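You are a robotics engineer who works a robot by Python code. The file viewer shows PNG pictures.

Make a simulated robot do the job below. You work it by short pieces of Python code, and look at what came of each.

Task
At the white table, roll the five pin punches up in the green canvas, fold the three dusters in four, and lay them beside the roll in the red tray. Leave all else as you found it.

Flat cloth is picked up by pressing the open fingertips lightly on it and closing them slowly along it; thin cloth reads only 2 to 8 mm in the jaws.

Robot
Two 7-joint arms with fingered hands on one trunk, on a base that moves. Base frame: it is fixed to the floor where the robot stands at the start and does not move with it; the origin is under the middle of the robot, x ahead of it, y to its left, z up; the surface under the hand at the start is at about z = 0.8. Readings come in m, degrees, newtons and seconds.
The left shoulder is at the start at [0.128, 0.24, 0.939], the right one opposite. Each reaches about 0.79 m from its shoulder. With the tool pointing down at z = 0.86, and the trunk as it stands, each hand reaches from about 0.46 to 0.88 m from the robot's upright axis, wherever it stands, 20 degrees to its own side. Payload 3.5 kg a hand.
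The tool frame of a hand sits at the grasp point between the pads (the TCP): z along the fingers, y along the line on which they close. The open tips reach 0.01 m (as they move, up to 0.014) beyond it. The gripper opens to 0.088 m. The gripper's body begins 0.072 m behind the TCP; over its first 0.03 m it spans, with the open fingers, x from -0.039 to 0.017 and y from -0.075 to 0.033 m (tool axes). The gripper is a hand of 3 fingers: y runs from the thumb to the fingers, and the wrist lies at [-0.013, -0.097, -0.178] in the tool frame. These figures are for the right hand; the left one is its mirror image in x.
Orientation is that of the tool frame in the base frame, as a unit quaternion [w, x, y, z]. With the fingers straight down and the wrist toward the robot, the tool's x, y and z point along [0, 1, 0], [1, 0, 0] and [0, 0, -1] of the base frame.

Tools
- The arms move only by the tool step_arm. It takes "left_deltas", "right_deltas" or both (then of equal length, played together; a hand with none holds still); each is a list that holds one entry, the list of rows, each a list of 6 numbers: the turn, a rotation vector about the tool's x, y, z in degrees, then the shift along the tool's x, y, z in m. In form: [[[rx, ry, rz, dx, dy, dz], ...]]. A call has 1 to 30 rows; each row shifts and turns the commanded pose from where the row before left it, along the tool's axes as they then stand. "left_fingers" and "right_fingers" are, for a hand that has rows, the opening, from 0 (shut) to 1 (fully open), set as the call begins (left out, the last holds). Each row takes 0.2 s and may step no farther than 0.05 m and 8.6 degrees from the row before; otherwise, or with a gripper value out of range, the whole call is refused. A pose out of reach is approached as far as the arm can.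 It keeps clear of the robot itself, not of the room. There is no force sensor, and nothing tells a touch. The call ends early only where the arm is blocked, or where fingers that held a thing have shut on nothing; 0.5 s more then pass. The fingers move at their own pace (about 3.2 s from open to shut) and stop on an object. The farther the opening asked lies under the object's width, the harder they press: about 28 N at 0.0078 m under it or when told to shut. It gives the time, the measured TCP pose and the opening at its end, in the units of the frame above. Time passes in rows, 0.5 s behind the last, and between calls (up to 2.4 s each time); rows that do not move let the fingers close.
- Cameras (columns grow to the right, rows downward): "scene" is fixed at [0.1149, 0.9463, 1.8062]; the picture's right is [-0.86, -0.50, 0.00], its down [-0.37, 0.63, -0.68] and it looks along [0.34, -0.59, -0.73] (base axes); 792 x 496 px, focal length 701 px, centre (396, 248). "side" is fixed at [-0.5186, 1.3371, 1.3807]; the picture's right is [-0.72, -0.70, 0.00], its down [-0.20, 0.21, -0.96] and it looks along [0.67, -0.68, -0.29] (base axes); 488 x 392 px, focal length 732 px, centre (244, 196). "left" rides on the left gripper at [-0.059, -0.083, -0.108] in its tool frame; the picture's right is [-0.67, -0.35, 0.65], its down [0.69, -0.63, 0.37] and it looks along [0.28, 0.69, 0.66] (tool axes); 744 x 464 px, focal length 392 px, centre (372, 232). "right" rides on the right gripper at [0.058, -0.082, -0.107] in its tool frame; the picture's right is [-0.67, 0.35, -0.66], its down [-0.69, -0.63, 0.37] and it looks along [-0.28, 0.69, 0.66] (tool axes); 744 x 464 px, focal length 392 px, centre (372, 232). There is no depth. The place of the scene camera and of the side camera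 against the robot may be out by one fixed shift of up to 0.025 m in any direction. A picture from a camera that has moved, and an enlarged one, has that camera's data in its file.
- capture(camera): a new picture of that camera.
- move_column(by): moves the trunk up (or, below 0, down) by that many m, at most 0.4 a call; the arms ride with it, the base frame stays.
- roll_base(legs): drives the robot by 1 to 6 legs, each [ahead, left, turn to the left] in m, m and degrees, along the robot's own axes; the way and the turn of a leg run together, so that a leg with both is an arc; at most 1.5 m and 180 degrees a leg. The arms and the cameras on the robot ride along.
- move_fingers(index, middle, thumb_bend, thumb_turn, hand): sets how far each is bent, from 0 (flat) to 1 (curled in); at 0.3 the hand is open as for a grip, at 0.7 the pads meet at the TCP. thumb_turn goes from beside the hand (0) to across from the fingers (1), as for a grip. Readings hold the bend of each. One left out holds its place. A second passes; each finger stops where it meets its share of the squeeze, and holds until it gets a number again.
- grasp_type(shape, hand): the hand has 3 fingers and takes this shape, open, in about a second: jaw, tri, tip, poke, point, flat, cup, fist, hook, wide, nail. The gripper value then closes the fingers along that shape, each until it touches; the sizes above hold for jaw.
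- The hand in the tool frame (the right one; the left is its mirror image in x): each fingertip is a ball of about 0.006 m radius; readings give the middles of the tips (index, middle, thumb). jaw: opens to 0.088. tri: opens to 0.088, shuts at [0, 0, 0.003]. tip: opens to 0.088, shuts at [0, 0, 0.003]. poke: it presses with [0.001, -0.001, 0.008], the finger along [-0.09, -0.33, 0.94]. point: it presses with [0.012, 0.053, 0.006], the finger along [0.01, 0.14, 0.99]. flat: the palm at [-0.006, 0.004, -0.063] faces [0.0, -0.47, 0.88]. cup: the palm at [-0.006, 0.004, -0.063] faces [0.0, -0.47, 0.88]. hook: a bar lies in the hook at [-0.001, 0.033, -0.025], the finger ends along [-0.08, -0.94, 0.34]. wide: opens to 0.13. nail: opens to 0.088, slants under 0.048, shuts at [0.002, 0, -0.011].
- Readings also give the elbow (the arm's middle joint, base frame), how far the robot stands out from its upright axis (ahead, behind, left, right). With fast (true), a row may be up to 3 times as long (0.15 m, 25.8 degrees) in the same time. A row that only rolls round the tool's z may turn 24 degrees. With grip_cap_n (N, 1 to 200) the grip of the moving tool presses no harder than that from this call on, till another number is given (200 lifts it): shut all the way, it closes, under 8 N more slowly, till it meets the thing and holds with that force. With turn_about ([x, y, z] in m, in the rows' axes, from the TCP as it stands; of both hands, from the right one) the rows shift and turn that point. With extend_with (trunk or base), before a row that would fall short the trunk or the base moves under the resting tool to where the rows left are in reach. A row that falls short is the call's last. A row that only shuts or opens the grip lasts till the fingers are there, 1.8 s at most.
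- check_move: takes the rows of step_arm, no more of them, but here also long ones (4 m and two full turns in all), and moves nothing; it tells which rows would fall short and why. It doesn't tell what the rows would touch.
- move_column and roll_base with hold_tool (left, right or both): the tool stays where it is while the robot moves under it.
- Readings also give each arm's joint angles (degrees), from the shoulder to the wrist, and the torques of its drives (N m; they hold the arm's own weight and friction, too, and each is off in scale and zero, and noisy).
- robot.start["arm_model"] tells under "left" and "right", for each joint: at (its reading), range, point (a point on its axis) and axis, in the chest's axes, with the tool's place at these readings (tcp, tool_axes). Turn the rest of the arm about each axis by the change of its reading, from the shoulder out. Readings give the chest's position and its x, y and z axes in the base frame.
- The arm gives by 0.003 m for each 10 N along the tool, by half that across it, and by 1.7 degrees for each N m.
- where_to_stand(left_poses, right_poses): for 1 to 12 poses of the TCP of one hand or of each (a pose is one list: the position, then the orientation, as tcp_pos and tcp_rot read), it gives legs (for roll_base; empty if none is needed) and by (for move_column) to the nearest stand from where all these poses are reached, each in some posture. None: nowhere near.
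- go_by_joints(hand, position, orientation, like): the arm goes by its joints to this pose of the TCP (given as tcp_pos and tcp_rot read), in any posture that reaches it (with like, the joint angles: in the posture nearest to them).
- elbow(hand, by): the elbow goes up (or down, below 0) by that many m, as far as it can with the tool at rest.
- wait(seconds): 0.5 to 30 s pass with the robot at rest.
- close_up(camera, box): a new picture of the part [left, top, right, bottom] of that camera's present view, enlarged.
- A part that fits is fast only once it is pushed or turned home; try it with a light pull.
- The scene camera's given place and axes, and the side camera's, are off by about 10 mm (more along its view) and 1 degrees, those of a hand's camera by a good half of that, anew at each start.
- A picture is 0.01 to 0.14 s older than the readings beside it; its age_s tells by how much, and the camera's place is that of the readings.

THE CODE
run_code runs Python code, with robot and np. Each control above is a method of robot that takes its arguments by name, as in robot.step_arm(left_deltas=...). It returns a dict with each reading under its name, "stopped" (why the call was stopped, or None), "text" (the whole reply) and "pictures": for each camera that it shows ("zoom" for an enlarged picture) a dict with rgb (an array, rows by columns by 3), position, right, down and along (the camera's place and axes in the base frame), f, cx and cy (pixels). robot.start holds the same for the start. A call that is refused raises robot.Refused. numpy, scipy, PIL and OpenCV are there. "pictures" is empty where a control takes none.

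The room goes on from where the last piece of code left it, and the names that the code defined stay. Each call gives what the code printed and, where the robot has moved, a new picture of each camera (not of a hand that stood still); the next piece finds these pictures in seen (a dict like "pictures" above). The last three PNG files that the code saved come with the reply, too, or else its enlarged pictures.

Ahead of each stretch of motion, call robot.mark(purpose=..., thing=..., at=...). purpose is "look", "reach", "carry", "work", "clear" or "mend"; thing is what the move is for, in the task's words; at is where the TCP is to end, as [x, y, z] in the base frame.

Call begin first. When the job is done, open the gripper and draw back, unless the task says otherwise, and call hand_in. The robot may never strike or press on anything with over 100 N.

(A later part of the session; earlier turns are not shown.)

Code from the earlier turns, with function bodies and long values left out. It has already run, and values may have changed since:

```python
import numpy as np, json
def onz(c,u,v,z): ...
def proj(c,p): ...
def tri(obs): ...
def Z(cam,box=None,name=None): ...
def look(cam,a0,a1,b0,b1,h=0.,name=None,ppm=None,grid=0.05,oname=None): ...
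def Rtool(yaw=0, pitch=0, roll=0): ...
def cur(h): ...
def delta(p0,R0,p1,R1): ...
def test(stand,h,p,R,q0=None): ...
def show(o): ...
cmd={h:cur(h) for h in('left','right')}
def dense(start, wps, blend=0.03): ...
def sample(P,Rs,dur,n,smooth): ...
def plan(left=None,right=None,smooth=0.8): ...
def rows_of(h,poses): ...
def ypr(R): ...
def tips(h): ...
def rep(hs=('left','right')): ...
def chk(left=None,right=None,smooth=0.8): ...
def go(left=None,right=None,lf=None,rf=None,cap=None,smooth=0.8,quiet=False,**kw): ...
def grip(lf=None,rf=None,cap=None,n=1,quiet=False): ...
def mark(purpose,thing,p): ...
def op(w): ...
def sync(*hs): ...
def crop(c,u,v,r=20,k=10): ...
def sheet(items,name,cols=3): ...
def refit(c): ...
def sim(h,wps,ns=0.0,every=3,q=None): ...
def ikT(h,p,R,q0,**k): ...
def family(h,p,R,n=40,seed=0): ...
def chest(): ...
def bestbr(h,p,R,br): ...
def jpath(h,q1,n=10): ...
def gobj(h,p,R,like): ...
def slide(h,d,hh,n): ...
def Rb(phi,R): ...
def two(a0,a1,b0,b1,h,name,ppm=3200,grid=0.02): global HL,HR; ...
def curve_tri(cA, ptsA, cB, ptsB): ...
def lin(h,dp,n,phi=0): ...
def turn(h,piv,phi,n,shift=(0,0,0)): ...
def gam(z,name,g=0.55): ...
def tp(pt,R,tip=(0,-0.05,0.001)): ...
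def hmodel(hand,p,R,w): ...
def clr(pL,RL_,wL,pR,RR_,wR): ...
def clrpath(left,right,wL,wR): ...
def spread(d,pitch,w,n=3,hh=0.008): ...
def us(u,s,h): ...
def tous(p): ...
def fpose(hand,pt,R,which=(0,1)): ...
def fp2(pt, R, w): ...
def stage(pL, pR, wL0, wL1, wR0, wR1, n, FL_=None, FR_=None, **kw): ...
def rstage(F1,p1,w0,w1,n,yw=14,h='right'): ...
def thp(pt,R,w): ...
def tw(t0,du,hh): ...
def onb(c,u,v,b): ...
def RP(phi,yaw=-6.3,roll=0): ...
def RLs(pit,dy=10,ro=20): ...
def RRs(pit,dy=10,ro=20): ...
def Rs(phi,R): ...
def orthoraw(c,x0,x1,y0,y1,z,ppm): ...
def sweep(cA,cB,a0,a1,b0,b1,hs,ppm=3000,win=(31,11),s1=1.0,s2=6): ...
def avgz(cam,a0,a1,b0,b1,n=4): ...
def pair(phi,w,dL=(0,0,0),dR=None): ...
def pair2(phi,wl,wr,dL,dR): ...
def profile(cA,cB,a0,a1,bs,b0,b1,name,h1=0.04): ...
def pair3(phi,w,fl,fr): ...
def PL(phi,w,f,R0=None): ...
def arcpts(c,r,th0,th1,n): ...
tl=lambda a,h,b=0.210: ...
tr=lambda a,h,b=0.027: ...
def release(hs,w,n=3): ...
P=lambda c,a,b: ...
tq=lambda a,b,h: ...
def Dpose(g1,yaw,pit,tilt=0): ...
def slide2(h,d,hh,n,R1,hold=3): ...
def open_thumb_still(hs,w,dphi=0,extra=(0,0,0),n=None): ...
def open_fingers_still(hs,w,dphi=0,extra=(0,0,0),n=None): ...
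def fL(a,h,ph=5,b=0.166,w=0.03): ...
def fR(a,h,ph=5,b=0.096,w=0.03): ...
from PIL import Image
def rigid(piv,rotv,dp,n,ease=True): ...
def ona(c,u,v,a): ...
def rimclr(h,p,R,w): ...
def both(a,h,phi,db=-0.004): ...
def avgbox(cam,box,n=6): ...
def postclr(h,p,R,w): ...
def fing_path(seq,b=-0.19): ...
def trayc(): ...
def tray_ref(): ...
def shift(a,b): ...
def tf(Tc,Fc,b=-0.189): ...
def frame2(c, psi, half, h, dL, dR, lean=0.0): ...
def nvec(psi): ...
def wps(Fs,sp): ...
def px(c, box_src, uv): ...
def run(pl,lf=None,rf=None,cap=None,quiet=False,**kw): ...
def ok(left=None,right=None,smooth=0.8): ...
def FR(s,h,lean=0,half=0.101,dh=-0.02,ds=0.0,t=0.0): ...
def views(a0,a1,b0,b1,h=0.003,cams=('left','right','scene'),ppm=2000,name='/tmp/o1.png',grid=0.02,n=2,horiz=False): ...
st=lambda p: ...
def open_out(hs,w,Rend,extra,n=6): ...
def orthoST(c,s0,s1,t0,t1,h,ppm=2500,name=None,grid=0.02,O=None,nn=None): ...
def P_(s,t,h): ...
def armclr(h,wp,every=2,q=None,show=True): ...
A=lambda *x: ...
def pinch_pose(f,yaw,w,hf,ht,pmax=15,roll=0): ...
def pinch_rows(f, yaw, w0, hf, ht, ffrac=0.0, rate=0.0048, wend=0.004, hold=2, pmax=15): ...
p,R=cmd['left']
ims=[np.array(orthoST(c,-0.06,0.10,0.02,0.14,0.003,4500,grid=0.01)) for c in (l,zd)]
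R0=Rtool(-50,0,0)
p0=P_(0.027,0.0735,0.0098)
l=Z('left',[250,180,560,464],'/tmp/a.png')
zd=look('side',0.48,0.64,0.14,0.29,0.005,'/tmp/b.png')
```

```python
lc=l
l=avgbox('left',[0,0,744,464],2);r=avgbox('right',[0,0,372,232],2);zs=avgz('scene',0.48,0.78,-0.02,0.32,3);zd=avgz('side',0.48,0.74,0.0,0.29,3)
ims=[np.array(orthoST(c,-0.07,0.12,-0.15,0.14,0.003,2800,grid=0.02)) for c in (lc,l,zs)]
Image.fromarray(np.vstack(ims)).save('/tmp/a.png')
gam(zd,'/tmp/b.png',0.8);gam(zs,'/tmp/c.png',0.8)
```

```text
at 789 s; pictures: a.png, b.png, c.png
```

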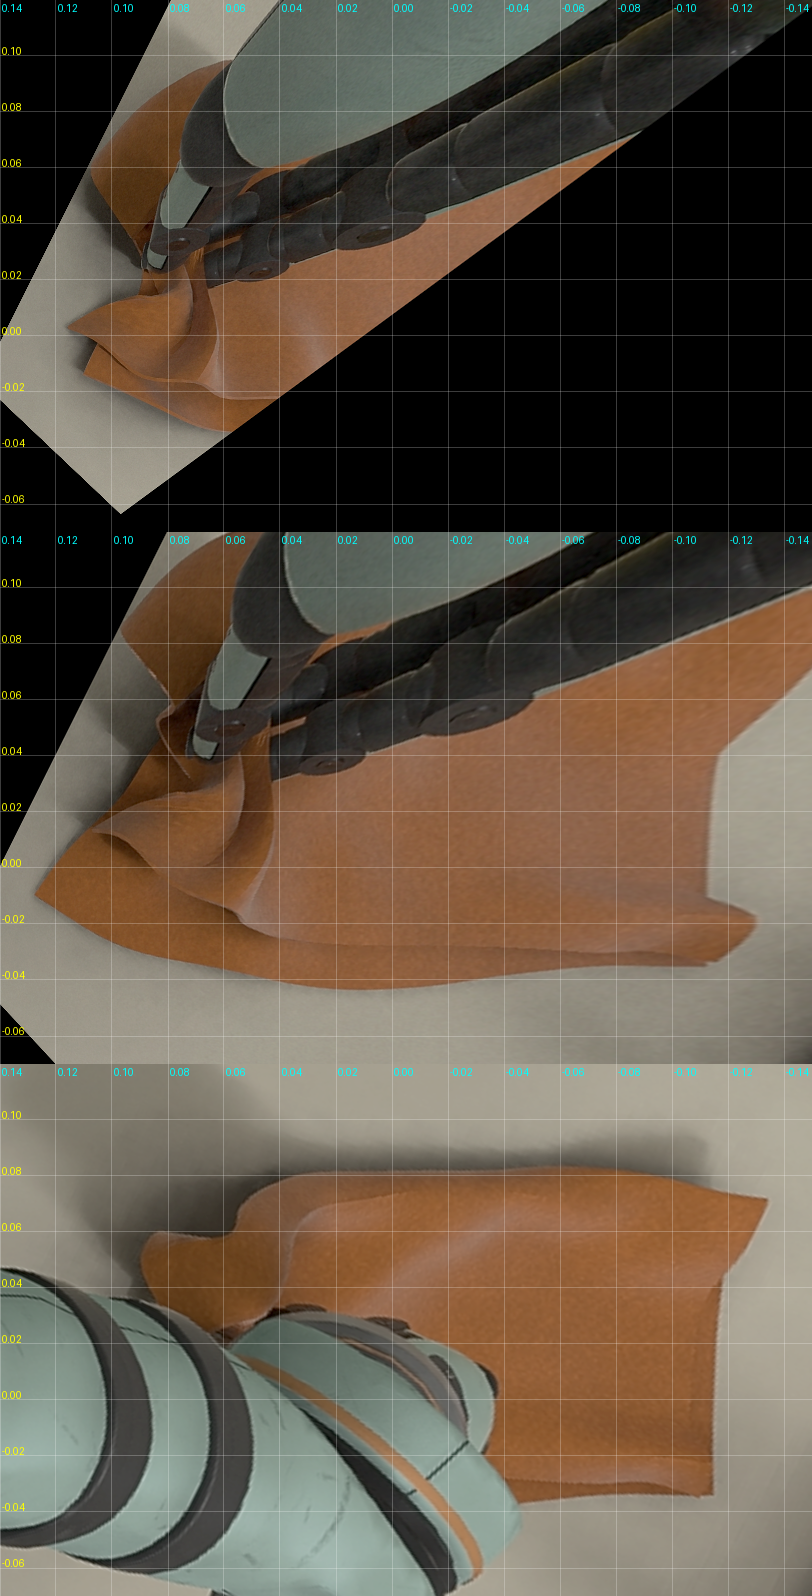

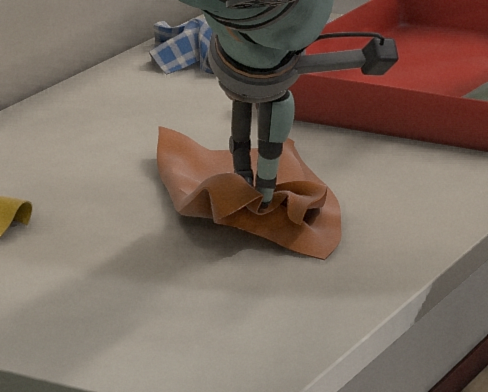

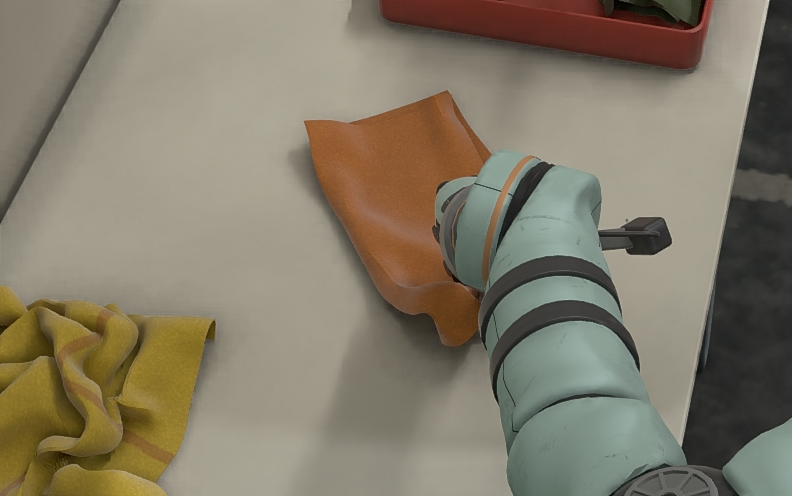

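```python
p1=P_(0.027,0.055,0.085)
mark('work','orange duster (second fold)',p1)
try: go(left=[(p1,Rtool(-48,0,0),0.008)])
except RuntimeError as e: print(e)
l=Z('left',None,'/tmp/a.png');zd=look('side',0.48,0.74,0.0,0.29,0.03,'/tmp/b.png');r=Z('right',None,'/tmp/c.png')
```

```text
left p [0.5826 0.1883 0.0846] ypr [-48.3  -0.1   0.2] off [ 0.2 -1.1 -0.4] w 0.0004 el [0.4  0.51 0.35] q [ 87  62 -87 112  79 -45  43]
    tips [[0.5807, 0.1819, 0.0809], [0.5925, 0.1922, 0.0812], [0.576, 0.1969, 0.0827]] bend [0.7, 0.71, 0.67, 1.0]
at 791 s; pictures: scene, left, side, a.png, b.png, c.png
```

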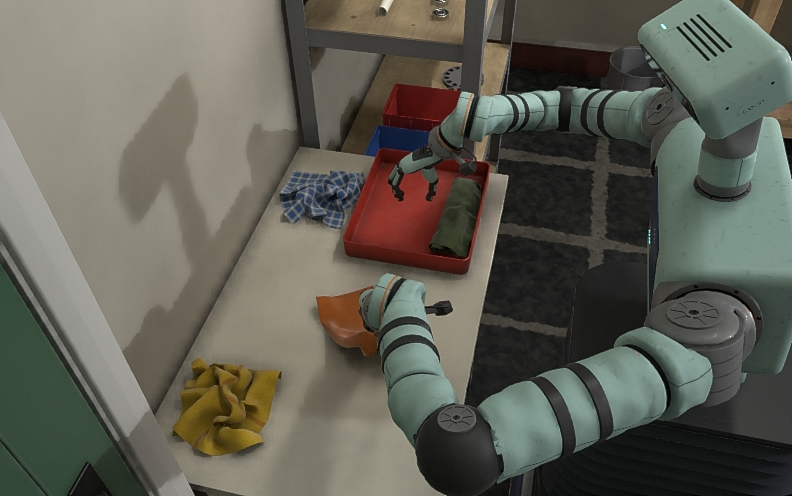

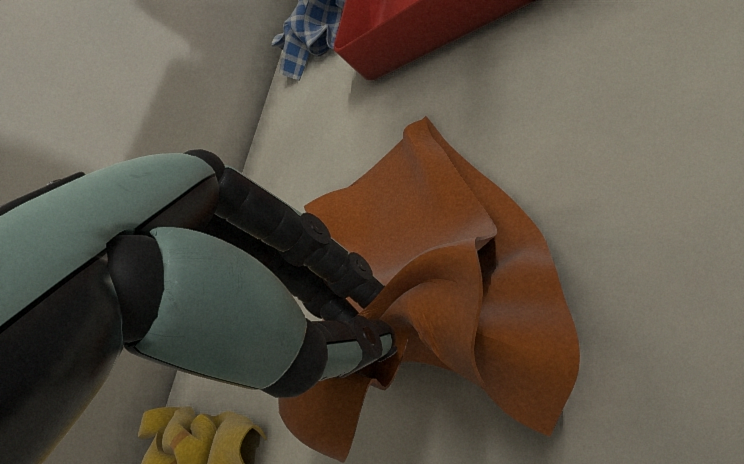

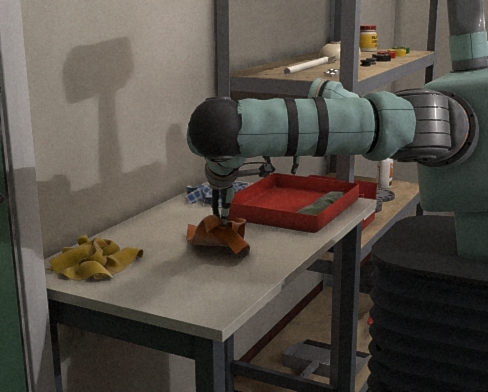

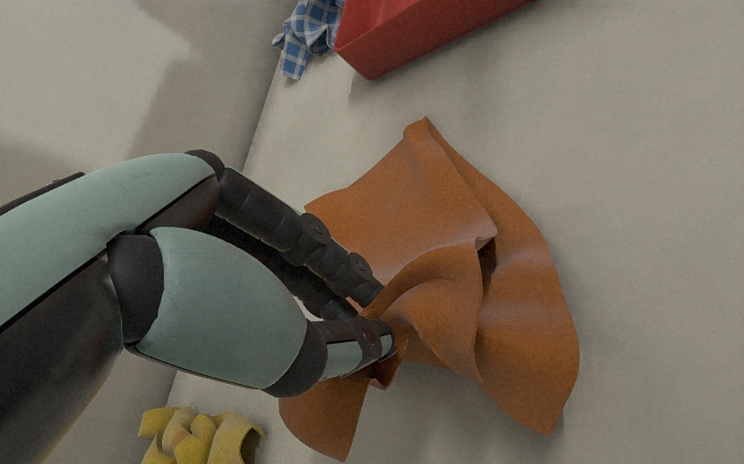

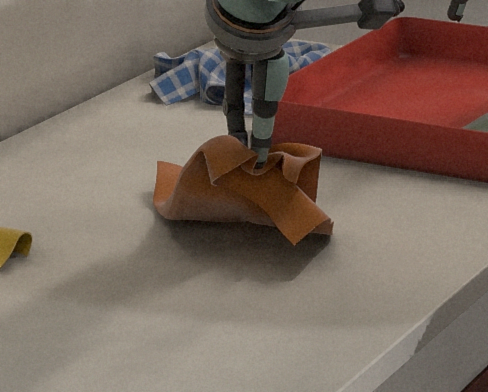

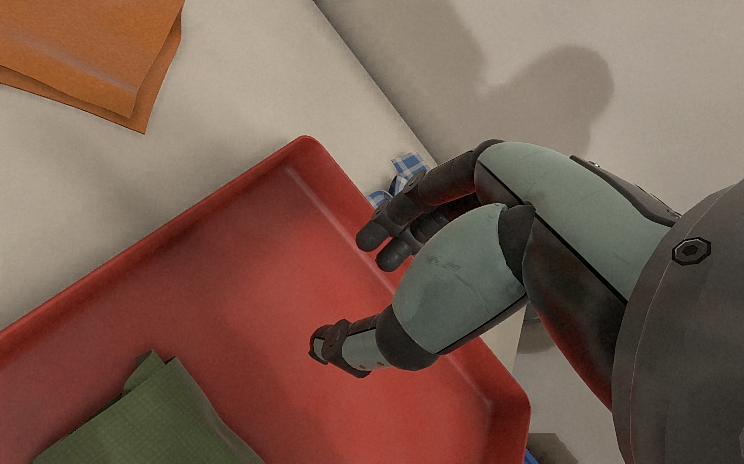

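```python
wl=[(A(0.60,0.15,0.15),Rtool(-40,0,0),0.016),(A(0.595,0.115,0.20),Rtool(-20,0,0),0.016),(A(0.56,0.10,0.222),Rtool(0,0,0),0.014)]
ok(wl);print(clrpath(wl,None,0,0.04))
mark('work','orange duster (second fold)',wl[-1][0])
go(left=wl)
l=Z('left',None,'/tmp/a.png');zd=look('side',0.46,0.70,0.0,0.22,0.1,None);r=Z('right',None,'/tmp/c.png')
c=Z('side');u,v=proj(c,[0.56,0.10,0.12]);zd=Z('side',[u-75,v-60,u+75,v+60],'/tmp/b.png')
```

```text
14 rows: every row is in reach
left fingertips at the last pose, as now bent (base frame): [[0.514, 0.247, 1.018], [0.511, 0.262, 1.018], [0.5, 0.249, 1.019]]
(np.float64(0.105), 12, 12)
left p [0.5591 0.0988 0.2203] ypr [0.1 0.2 0.5] off [-0.9 -1.2 -1.7] w 0.0004 el [0.43 0.39 0.48] q [119  44 -92 114  98 -90 127]
    tips [[0.5627, 0.0932, 0.2166], [0.5626, 0.1092, 0.2165], [0.5483, 0.0997, 0.2184]] bend [0.71, 0.7, 0.67, 1.0]
at 795 s; pictures: scene, left, side, a.png, c.png, b.png
```

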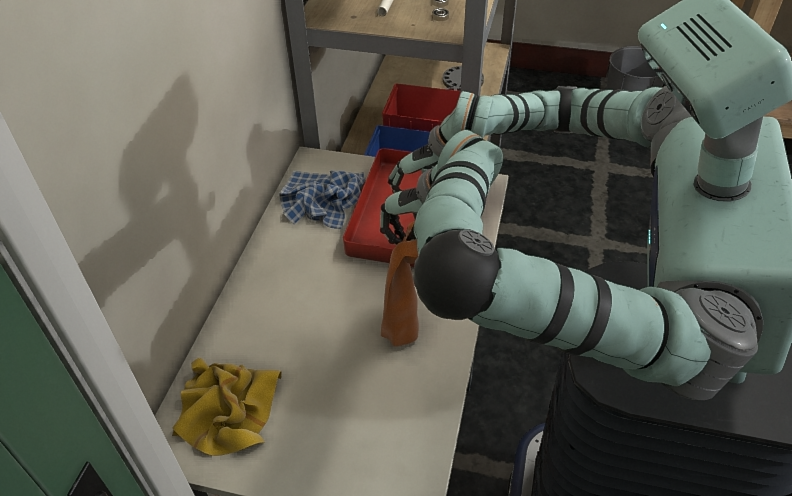

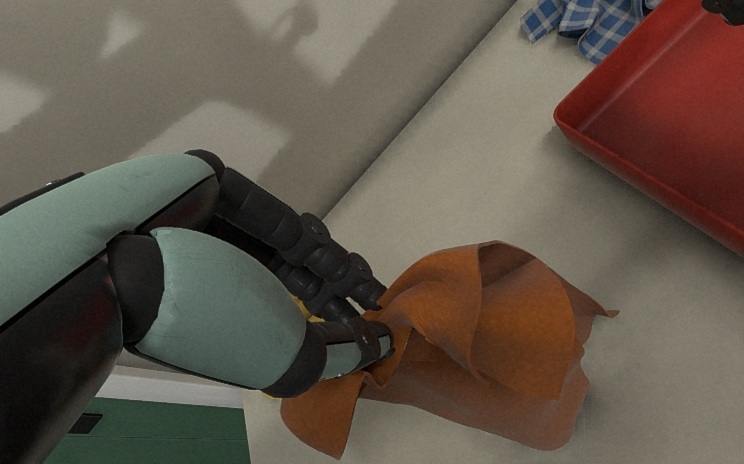

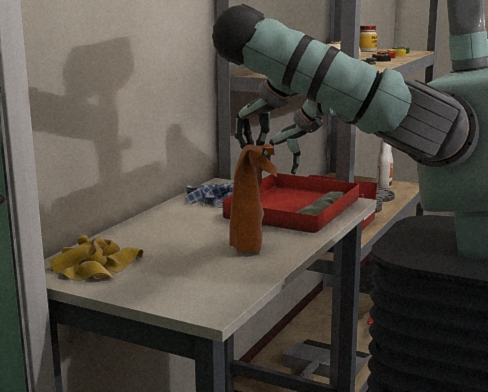

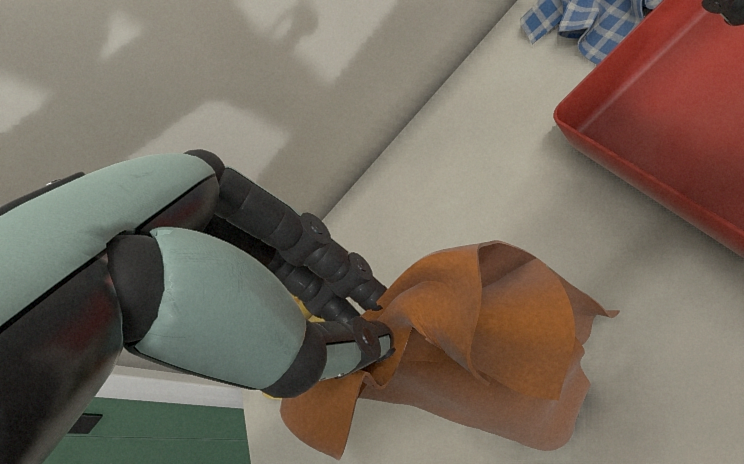

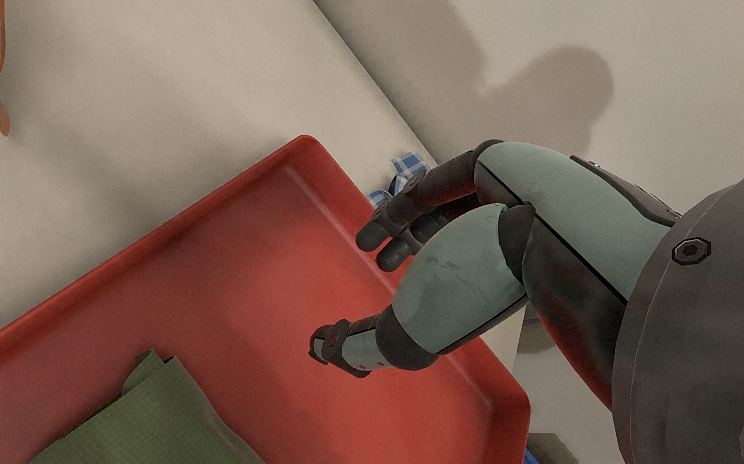

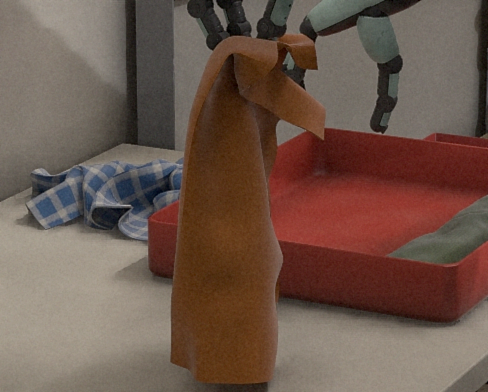

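```python
c=Z('scene');u,v=proj(c,[0.56,0.10,0.10]);zs=avgbox('scene',[u-104,v-65,u+104,v+65],3);gam(zs,'/tmp/a.png',0.75)
c=Z('side');u,v=proj(c,[0.56,0.10,0.11]);zd=avgbox('side',[u-85,v-68,u+85,v+68],3);gam(zd,'/tmp/b.png',0.75)
l=avgbox('left',[400,200,744,464],3);gam(l,'/tmp/c.png',0.7)
```

```text
at 795 s; pictures: a.png, b.png, c.png
```

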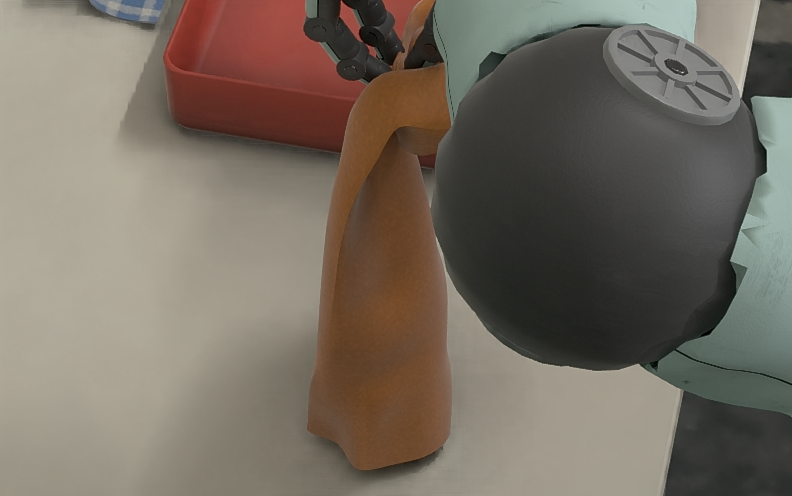

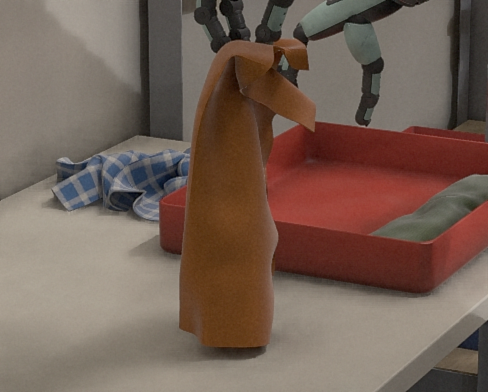

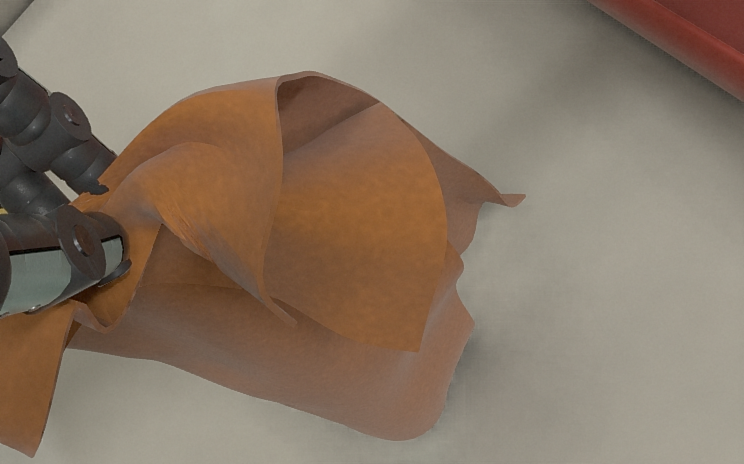

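```python
for o in ([(zs,307,430),(zd,179,328)],[(zs,360,470),(zd,203,345)],[(zs,440,450),(zd,265,346)]):
    p,res=tri(o);print(np.round(p,3),res,np.round(proj(l,p)))
for uv in ((525,197),(485,203),(462,262),(473,322),(440,415),(400,440)):
    print(uv,np.round(onz(l,*uv,0.012),3))
p,res=tri([(l,420,351),(zd,315,131)]);print('bottom layer upper corner',np.round(p,3),res)
p,res=tri([(l,296,324),(zd,308,69)]);print('top layer upper corner',np.round(p,3),res)
p,res=tri([(l,35,455),(zd,240,92)]);print('fold corner',np.round(p,3),res)
```

```text
[0.592 0.147 0.016] [0.0002 0.0002] [288. 314.]
[0.563 0.161 0.012] [0.0007 0.0007] [303. 392.]
[0.528 0.136 0.008] [0.0025 0.0025] [406. 444.]
(525, 197) [0.572 0.038 0.012]
(485, 203) [0.58  0.051 0.012]
(462, 262) [0.567 0.073 0.012]
(473, 322) [0.548 0.085 0.012]
(440, 415) [0.529 0.117 0.012]
(400, 440) [0.53  0.136 0.012]
bottom layer upper corner [0.516 0.074 0.159] [0. 0.]
top layer upper corner [0.519 0.078 0.206] [0.0007 0.0007]
fold corner [0.535 0.149 0.201] [0.0035 0.0035]
at 795 s; pictures: none, as the robot has not moved
```

```python
sync('left')
wl=[(A(0.66,0.10,0.235),Rtool(0,4,0),0.025),(A(0.755,0.10,0.228),Rtool(0,8,0),0.02),(A(0.735,0.10,0.205),Rtool(0,8,0),0.010),(A(0.675,0.10,0.16),Rtool(0,8,0),0.012),(A(0.615,0.10,0.11),Rtool(0,5,0),0.012),(A(0.585,0.10,0.088),Rtool(0,2,0),0.010)]
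ok(wl);print(clrpath(wl,None,0,0.04))
mark('mend','orange duster (lay the strip flat again)',wl[-1][0])
go(left=wl)
c=Z('scene');u,v=proj(c,[0.66,0.10,0.03]);zs=avgbox('scene',[u-120,v-75,u+120,v+75],2);gam(zs,'/tmp/a.png',0.75)
c=Z('side');u,v=proj(c,[0.66,0.10,0.04]);zd=avgbox('side',[u-85,v-68,u+85,v+68],2);gam(zd,'/tmp/b.png',0.75)
r=Z('right',None,'/tmp/c.png')
```

```text
30 rows: every row is in reach
left fingertips at the last pose, as now bent (base frame): [[0.538, 0.255, 0.885], [0.535, 0.27, 0.884], [0.524, 0.257, 0.886]]
(np.float64(0.066), 12, 12)
left p [0.5848 0.0994 0.088 ] ypr [ 0.1  1.9 -0.1] off [-0.2 -0.6 -0. ] w 0.0004 el [0.46 0.38 0.38] q [101  37 -97 109  74 -86 132]
    tips [[0.5885, 0.0937, 0.0844], [0.5884, 0.1097, 0.0842], [0.574, 0.1002, 0.0857]] bend [0.71, 0.7, 0.67, 1.0]
at 802 s; pictures: scene, left, side, a.png, b.png, c.png
```

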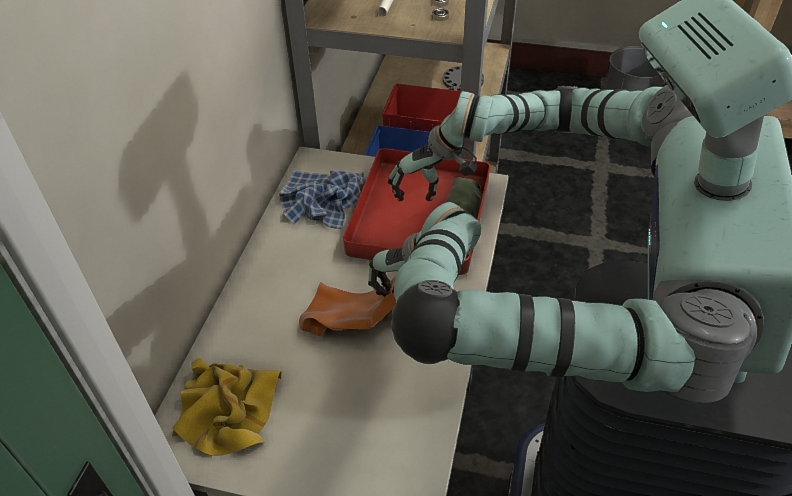

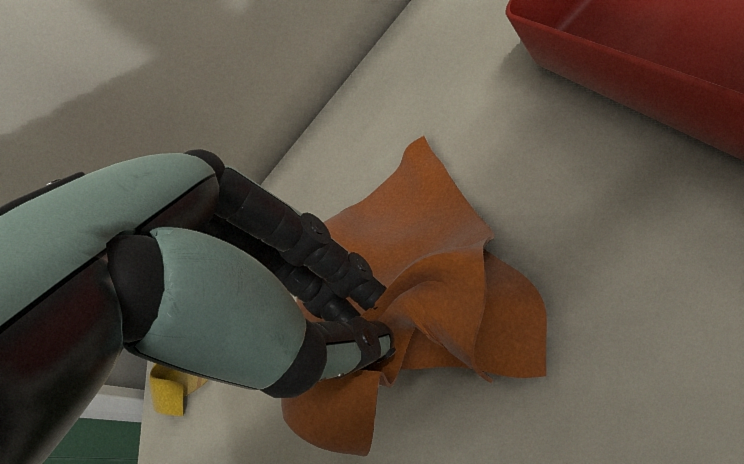

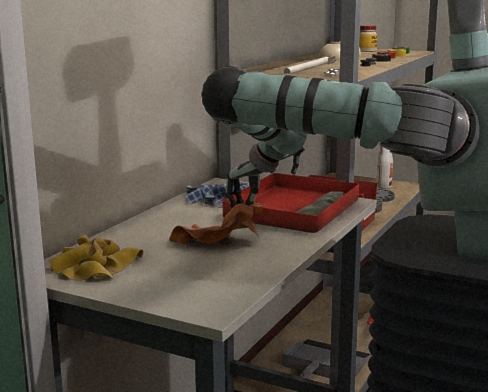

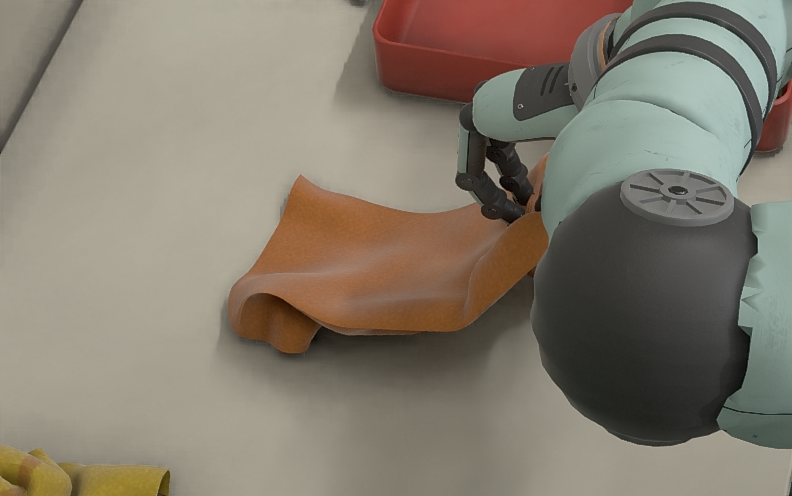

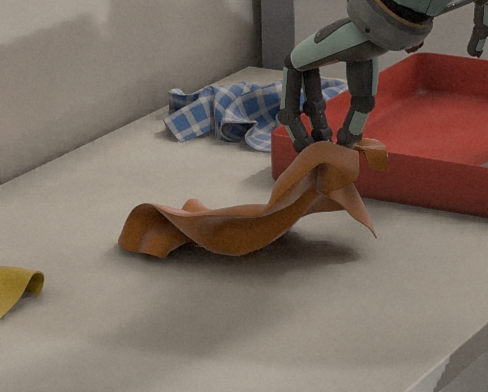

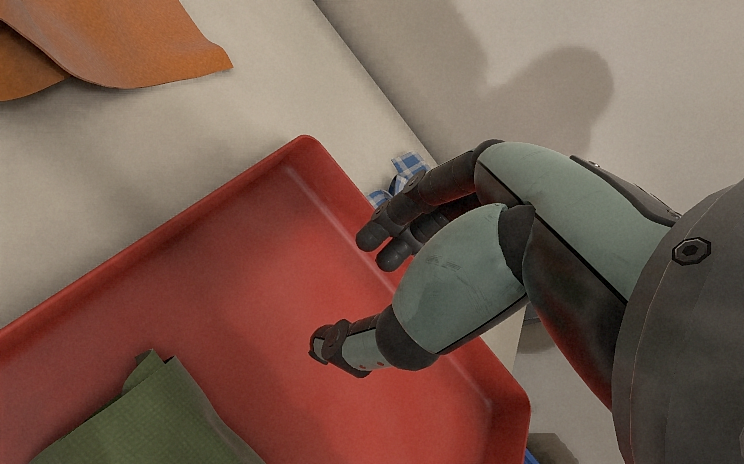

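```python
c=Z('scene');u,v=proj(c,[0.71,0.12,0.015]);zs=avgbox('scene',[u-66,v-41,u+66,v+41],4);gam(zs,'/tmp/a.png',0.7)
c=Z('side');u,v=proj(c,[0.67,0.12,0.035]);zd=avgbox('side',[u-55,v-44,u+55,v+44],5);gam(zd,'/tmp/b.png',0.65)
r=avgbox('right',[0,0,260,162],3);gam(r,'/tmp/c.png',0.7)
```

```text
at 802 s; pictures: a.png, b.png, c.png
```

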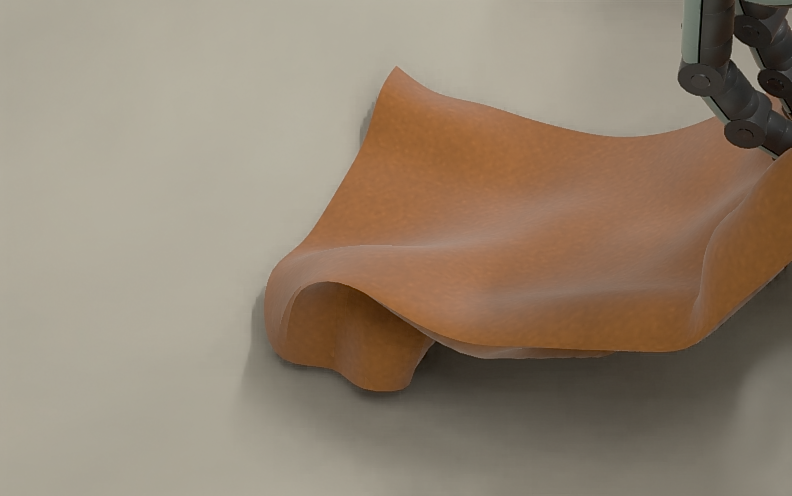

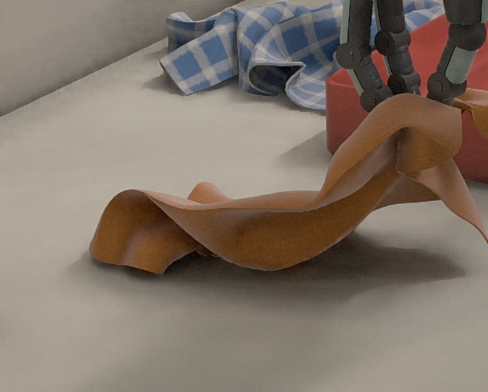

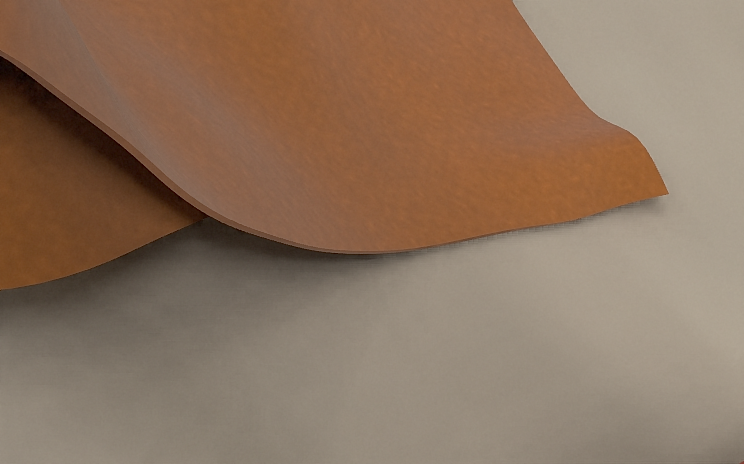

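```python
sync('left')
wl=[(A(0.625,0.095,0.16),Rtool(-20,2,0),0.02),(A(0.655,0.075,0.222),Rtool(-55,4,0),0.02),(A(0.65,0.065,0.222),Rtool(-75,6,0),0.012),(A(0.635,0.12,0.17),Rtool(-78,6,0),0.016),(A(0.62,0.19,0.11),Rtool(-78,4,0),0.016),(A(0.612,0.235,0.07),Rtool(-78,2,0),0.012),(A(0.61,0.245,0.02),Rtool(-78,0,0),0.009)]
ok(wl);print(clrpath(wl,None,0,0.04));sim('left',wl,every=4)
```

```text
36 rows: every row is in reach
left fingertips at the last pose, as now bent (base frame): [[0.515, 0.401, 0.817], [0.529, 0.407, 0.816], [0.514, 0.415, 0.818]]
(np.float64(0.067), 12, 12)
0 [0.59 0.1  0.09] err 0.000 m 36 [101  38 -97 108  73 -84 128] el [0.45 0.38 0.38] wr [0.49 0.11 0.27]
4 [0.62 0.09 0.16] err 0.000 m 41 [104  44 -90 103  78 -67  93] el [0.44 0.41 0.41] wr [0.53 0.14 0.33]
8 [0.65 0.08 0.21] err 0.000 m 53 [103  46 -83  91  98 -53  41] el [0.44 0.41 0.41] wr [0.58 0.17 0.38]
12 [0.65 0.07 0.22] err 0.000 m 40 [ 96  42 -71  79 124 -61  -4] el [0.45 0.4  0.37] wr [0.63 0.18 0.39]
16 [0.64 0.11 0.18] err 0.000 m 39 [ 88  47 -69  83 125 -61 -13] el [0.44 0.44 0.34] wr [0.63 0.22 0.35]
20 [0.63 0.15 0.14] err 0.000 m 40 [ 82  52 -68  88 124 -59 -18] el [0.42 0.47 0.32] wr [0.62 0.27 0.31]
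24 [0.62 0.2  0.1 ] err 0.000 m 40 [ 76  57 -68  90 124 -58 -24] el [0.4  0.5  0.31] wr [0.61 0.31 0.27]
28 [0.61 0.23 0.07] err 0.000 m 40 [ 71  59 -68  90 124 -58 -29] el [0.38 0.52 0.3 ] wr [0.6  0.34 0.25]
32 [0.61 0.24 0.04] err 0.000 m 42 [ 68  58 -68  88 122 -57 -32] el [0.38 0.51 0.28] wr [0.6  0.34 0.22]
35 [0.61 0.24 0.02] err 0.000 m 43 [ 67  57 -69  86 121 -56 -33] el [0.38 0.51 0.27] wr [0.6  0.34 0.2 ]
at 802 s; pictures: scene, side
```

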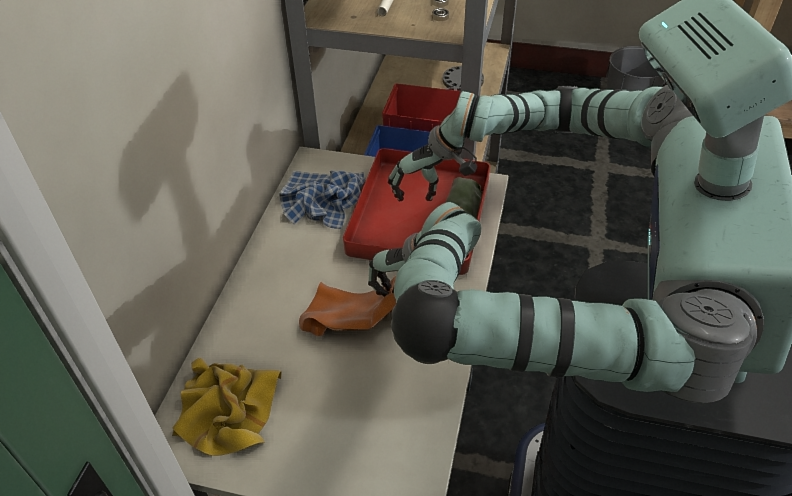

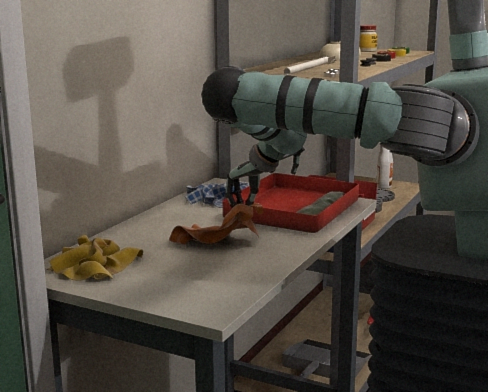

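```python
mark('mend','orange duster (set down to regrip two corners)',wl[-1][0])
go(left=wl)
o=views(0.48,0.76,-0.02,0.34,0.005,cams=('left','scene'),ppm=2000,name='/tmp/o1.png',horiz=True)
c=Z('side');u,v=proj(c,[0.61,0.17,0.02]);zd=avgbox('side',[u-75,v-60,u+75,v+60],2);gam(zd,'/tmp/b.png',0.75)
Image.open('/tmp/o1.png').save('/tmp/a.png')
```

```text
left p [0.6104 0.246  0.0197] ypr [-78.    0.5  -0.3] off [ 0.4  1.  -0.3] w 0.0004 el [0.38 0.52 0.27] q [ 66  57 -68  87 120 -56 -33]
    tips [[0.6055, 0.2412, 0.0161], [0.6216, 0.2437, 0.017], [0.6087, 0.2557, 0.0181]] bend [0.71, 0.71, 0.67, 1.0]
at 810 s; pictures: scene, left, side, o1.png, b.png, a.png
```

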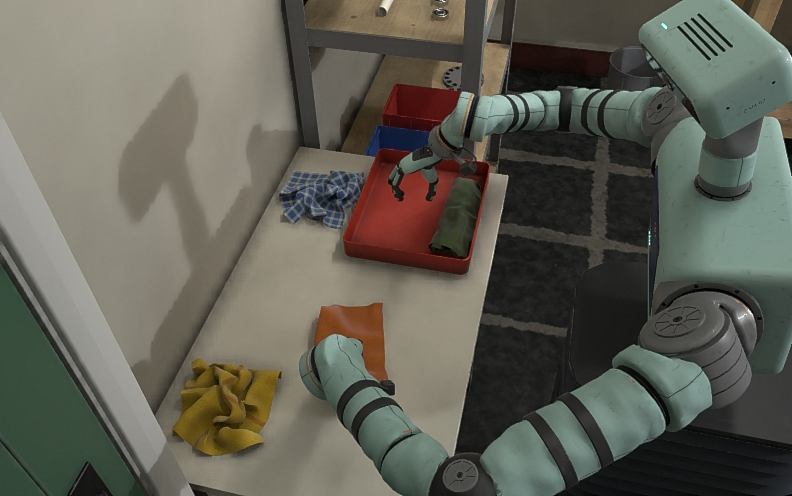

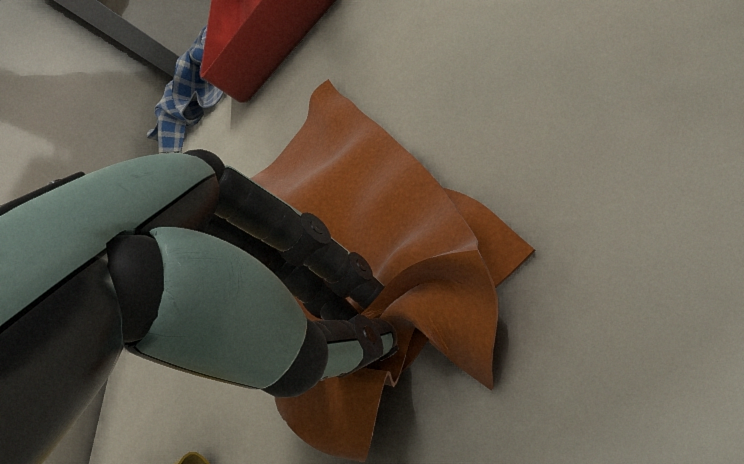

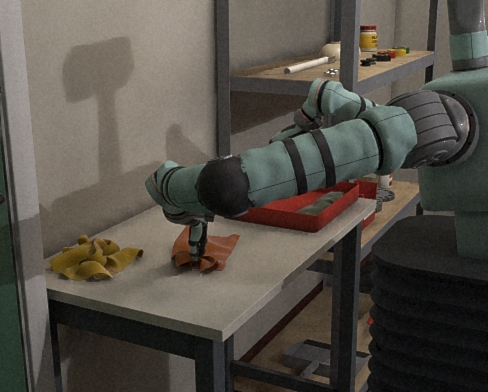

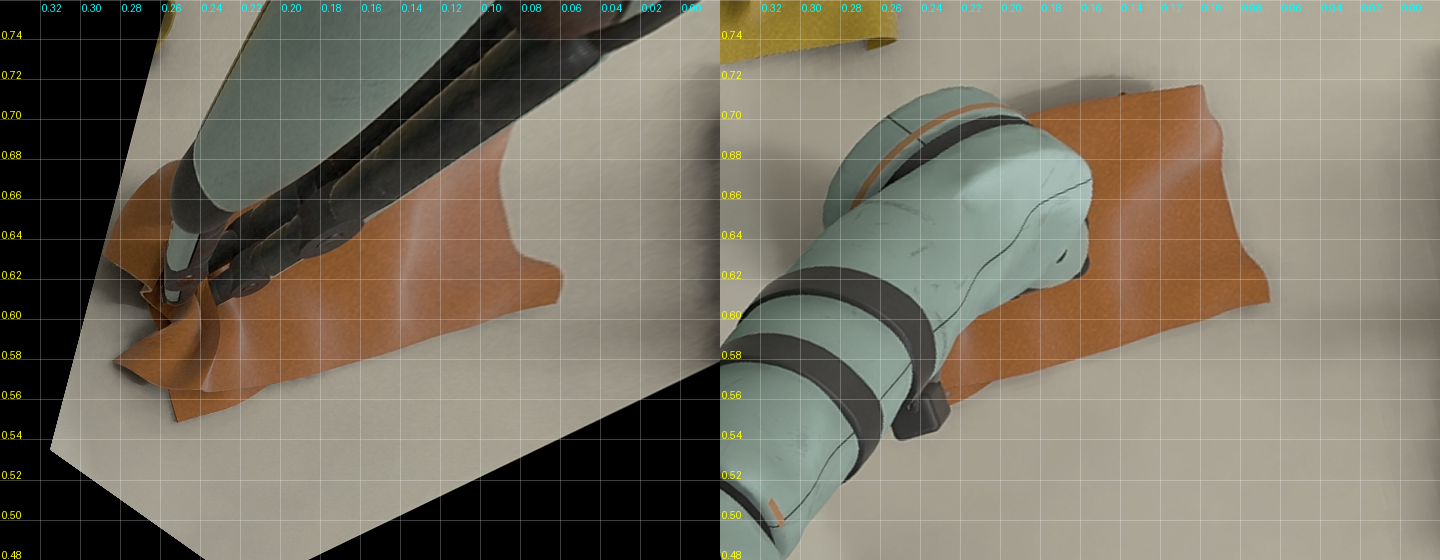

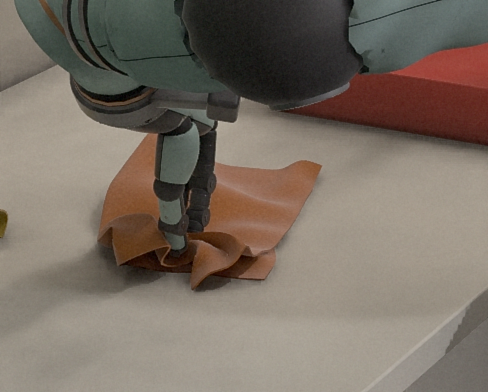

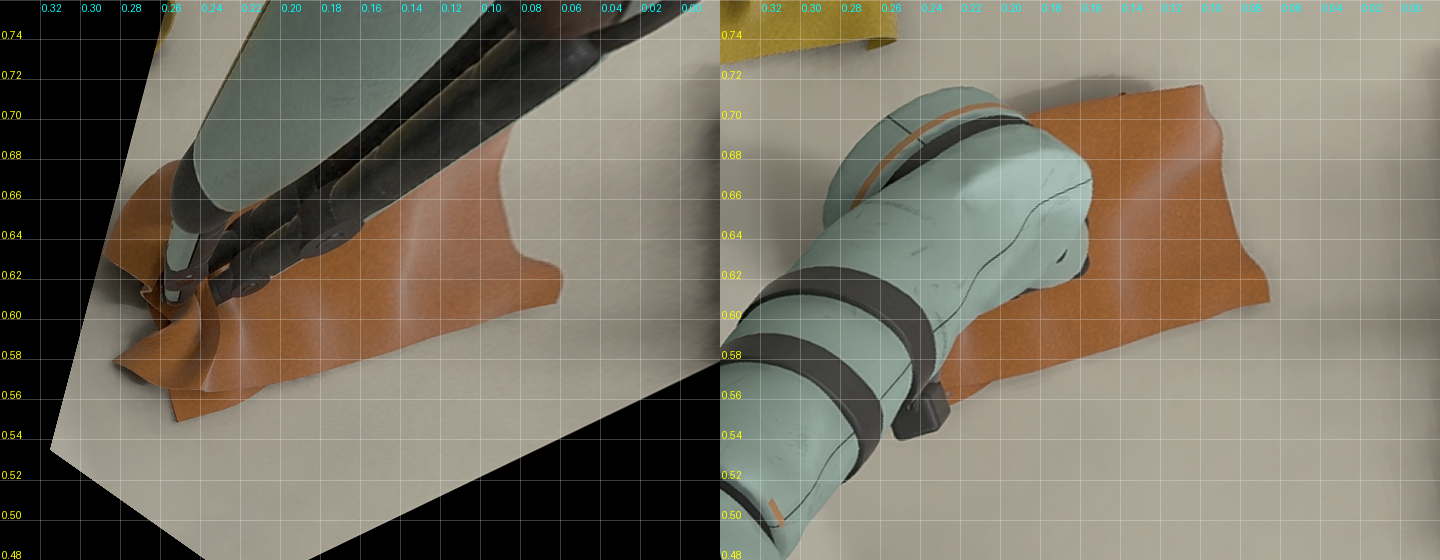

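```python
sync('left','right')
mark('clear','orange duster',cmd['left'][0]+A(0,0.02,0.004))
open_out(['left'],0.036,{'left':Rtool(-78,0,0)},(0,0,0.004),7)
p,R=cmd['left']
wl=[(p+A(0,0.004,0.03),Rtool(-72,0,0),0.012),(A(0.575,0.285,0.06),Rtool(-35,0,0),0.02),(A(0.56,0.29,0.05),Rtool(2,0,0),0.015)]
wr=[(A(0.595,-0.03,0.11),Rtool(12,0,0),0.025),(A(0.60,0.05,0.075),Rtool(18,0,0),0.02),(A(0.608,0.082,0.045),Rtool(22,0,0),0.012)]
ok(wl,wr);print(clrpath(wl,wr,0.036,0.04),min(rimclr('right',p,R,0.04) for p,R in plan(wl,wr)['right']))
mark('reach','orange duster (two top corners)',wr[-1][0])
go(wl,wr,rf=op(0.036))
o=views(0.50,0.72,0.02,0.36,0.005,cams=('left','right','scene'),ppm=2400,name='/tmp/a.png')
c=Z('side');u,v=proj(c,[0.60,0.19,0.02]);zd=avgbox('side',[u-75,v-60,u+75,v+60],2);gam(zd,'/tmp/b.png',0.75)
```

```text
left p [0.6061 0.2662 0.024 ] ypr [-78.   -0.6   0.1] off [ 0.1 -0.3  0.3] w 0.0353 el [0.37 0.53 0.28] q [ 66  60 -68  89 121 -57 -33]
    tips [[0.6063, 0.2416, 0.0199], [0.6206, 0.2444, 0.0209], [0.6002, 0.2903, 0.0223]] bend [0.53, 0.53, 0.55, 1.0]
16 rows: every row is in reach
left fingertips at the last pose, as now bent (base frame): [[0.482, 0.437, 0.847], [0.477, 0.451, 0.848], [0.433, 0.426, 0.848]]
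right fingertips at the last pose, as now bent (base frame): [[0.579, 0.269, 0.842], [0.587, 0.258, 0.842], [0.54, 0.232, 0.842]]
(np.float64(0.084), 12, 12) (np.float64(0.0469), 4)
left p [0.5606 0.289  0.0506] ypr [1.6 0.4 0.3] off [ 0.6 -1.   0.6] w 0.0353 el [0.35 0.56 0.29] q [ 64  68 -71 125  60 -85 108]
    tips [[0.5848, 0.2847, 0.0468], [0.5846, 0.2993, 0.0479], [0.5358, 0.2875, 0.0485]] bend [0.53, 0.53, 0.55, 1.0]
right p [0.6088 0.0827 0.0446] ypr [21.8  0.   0.3] off [ 0.8  0.7 -0.4] w 0.0357 el [ 0.39 -0.21  0.16] q [ 56  25 -47 100  56 -96  73]
    tips [[0.6277, 0.0965, 0.0414], [0.6343, 0.0824, 0.041], [0.5852, 0.0732, 0.0413]] bend [0.54, 0.53, 0.54, 1.0]
at 816 s; pictures: scene, right, left, side, a.png, b.png
```

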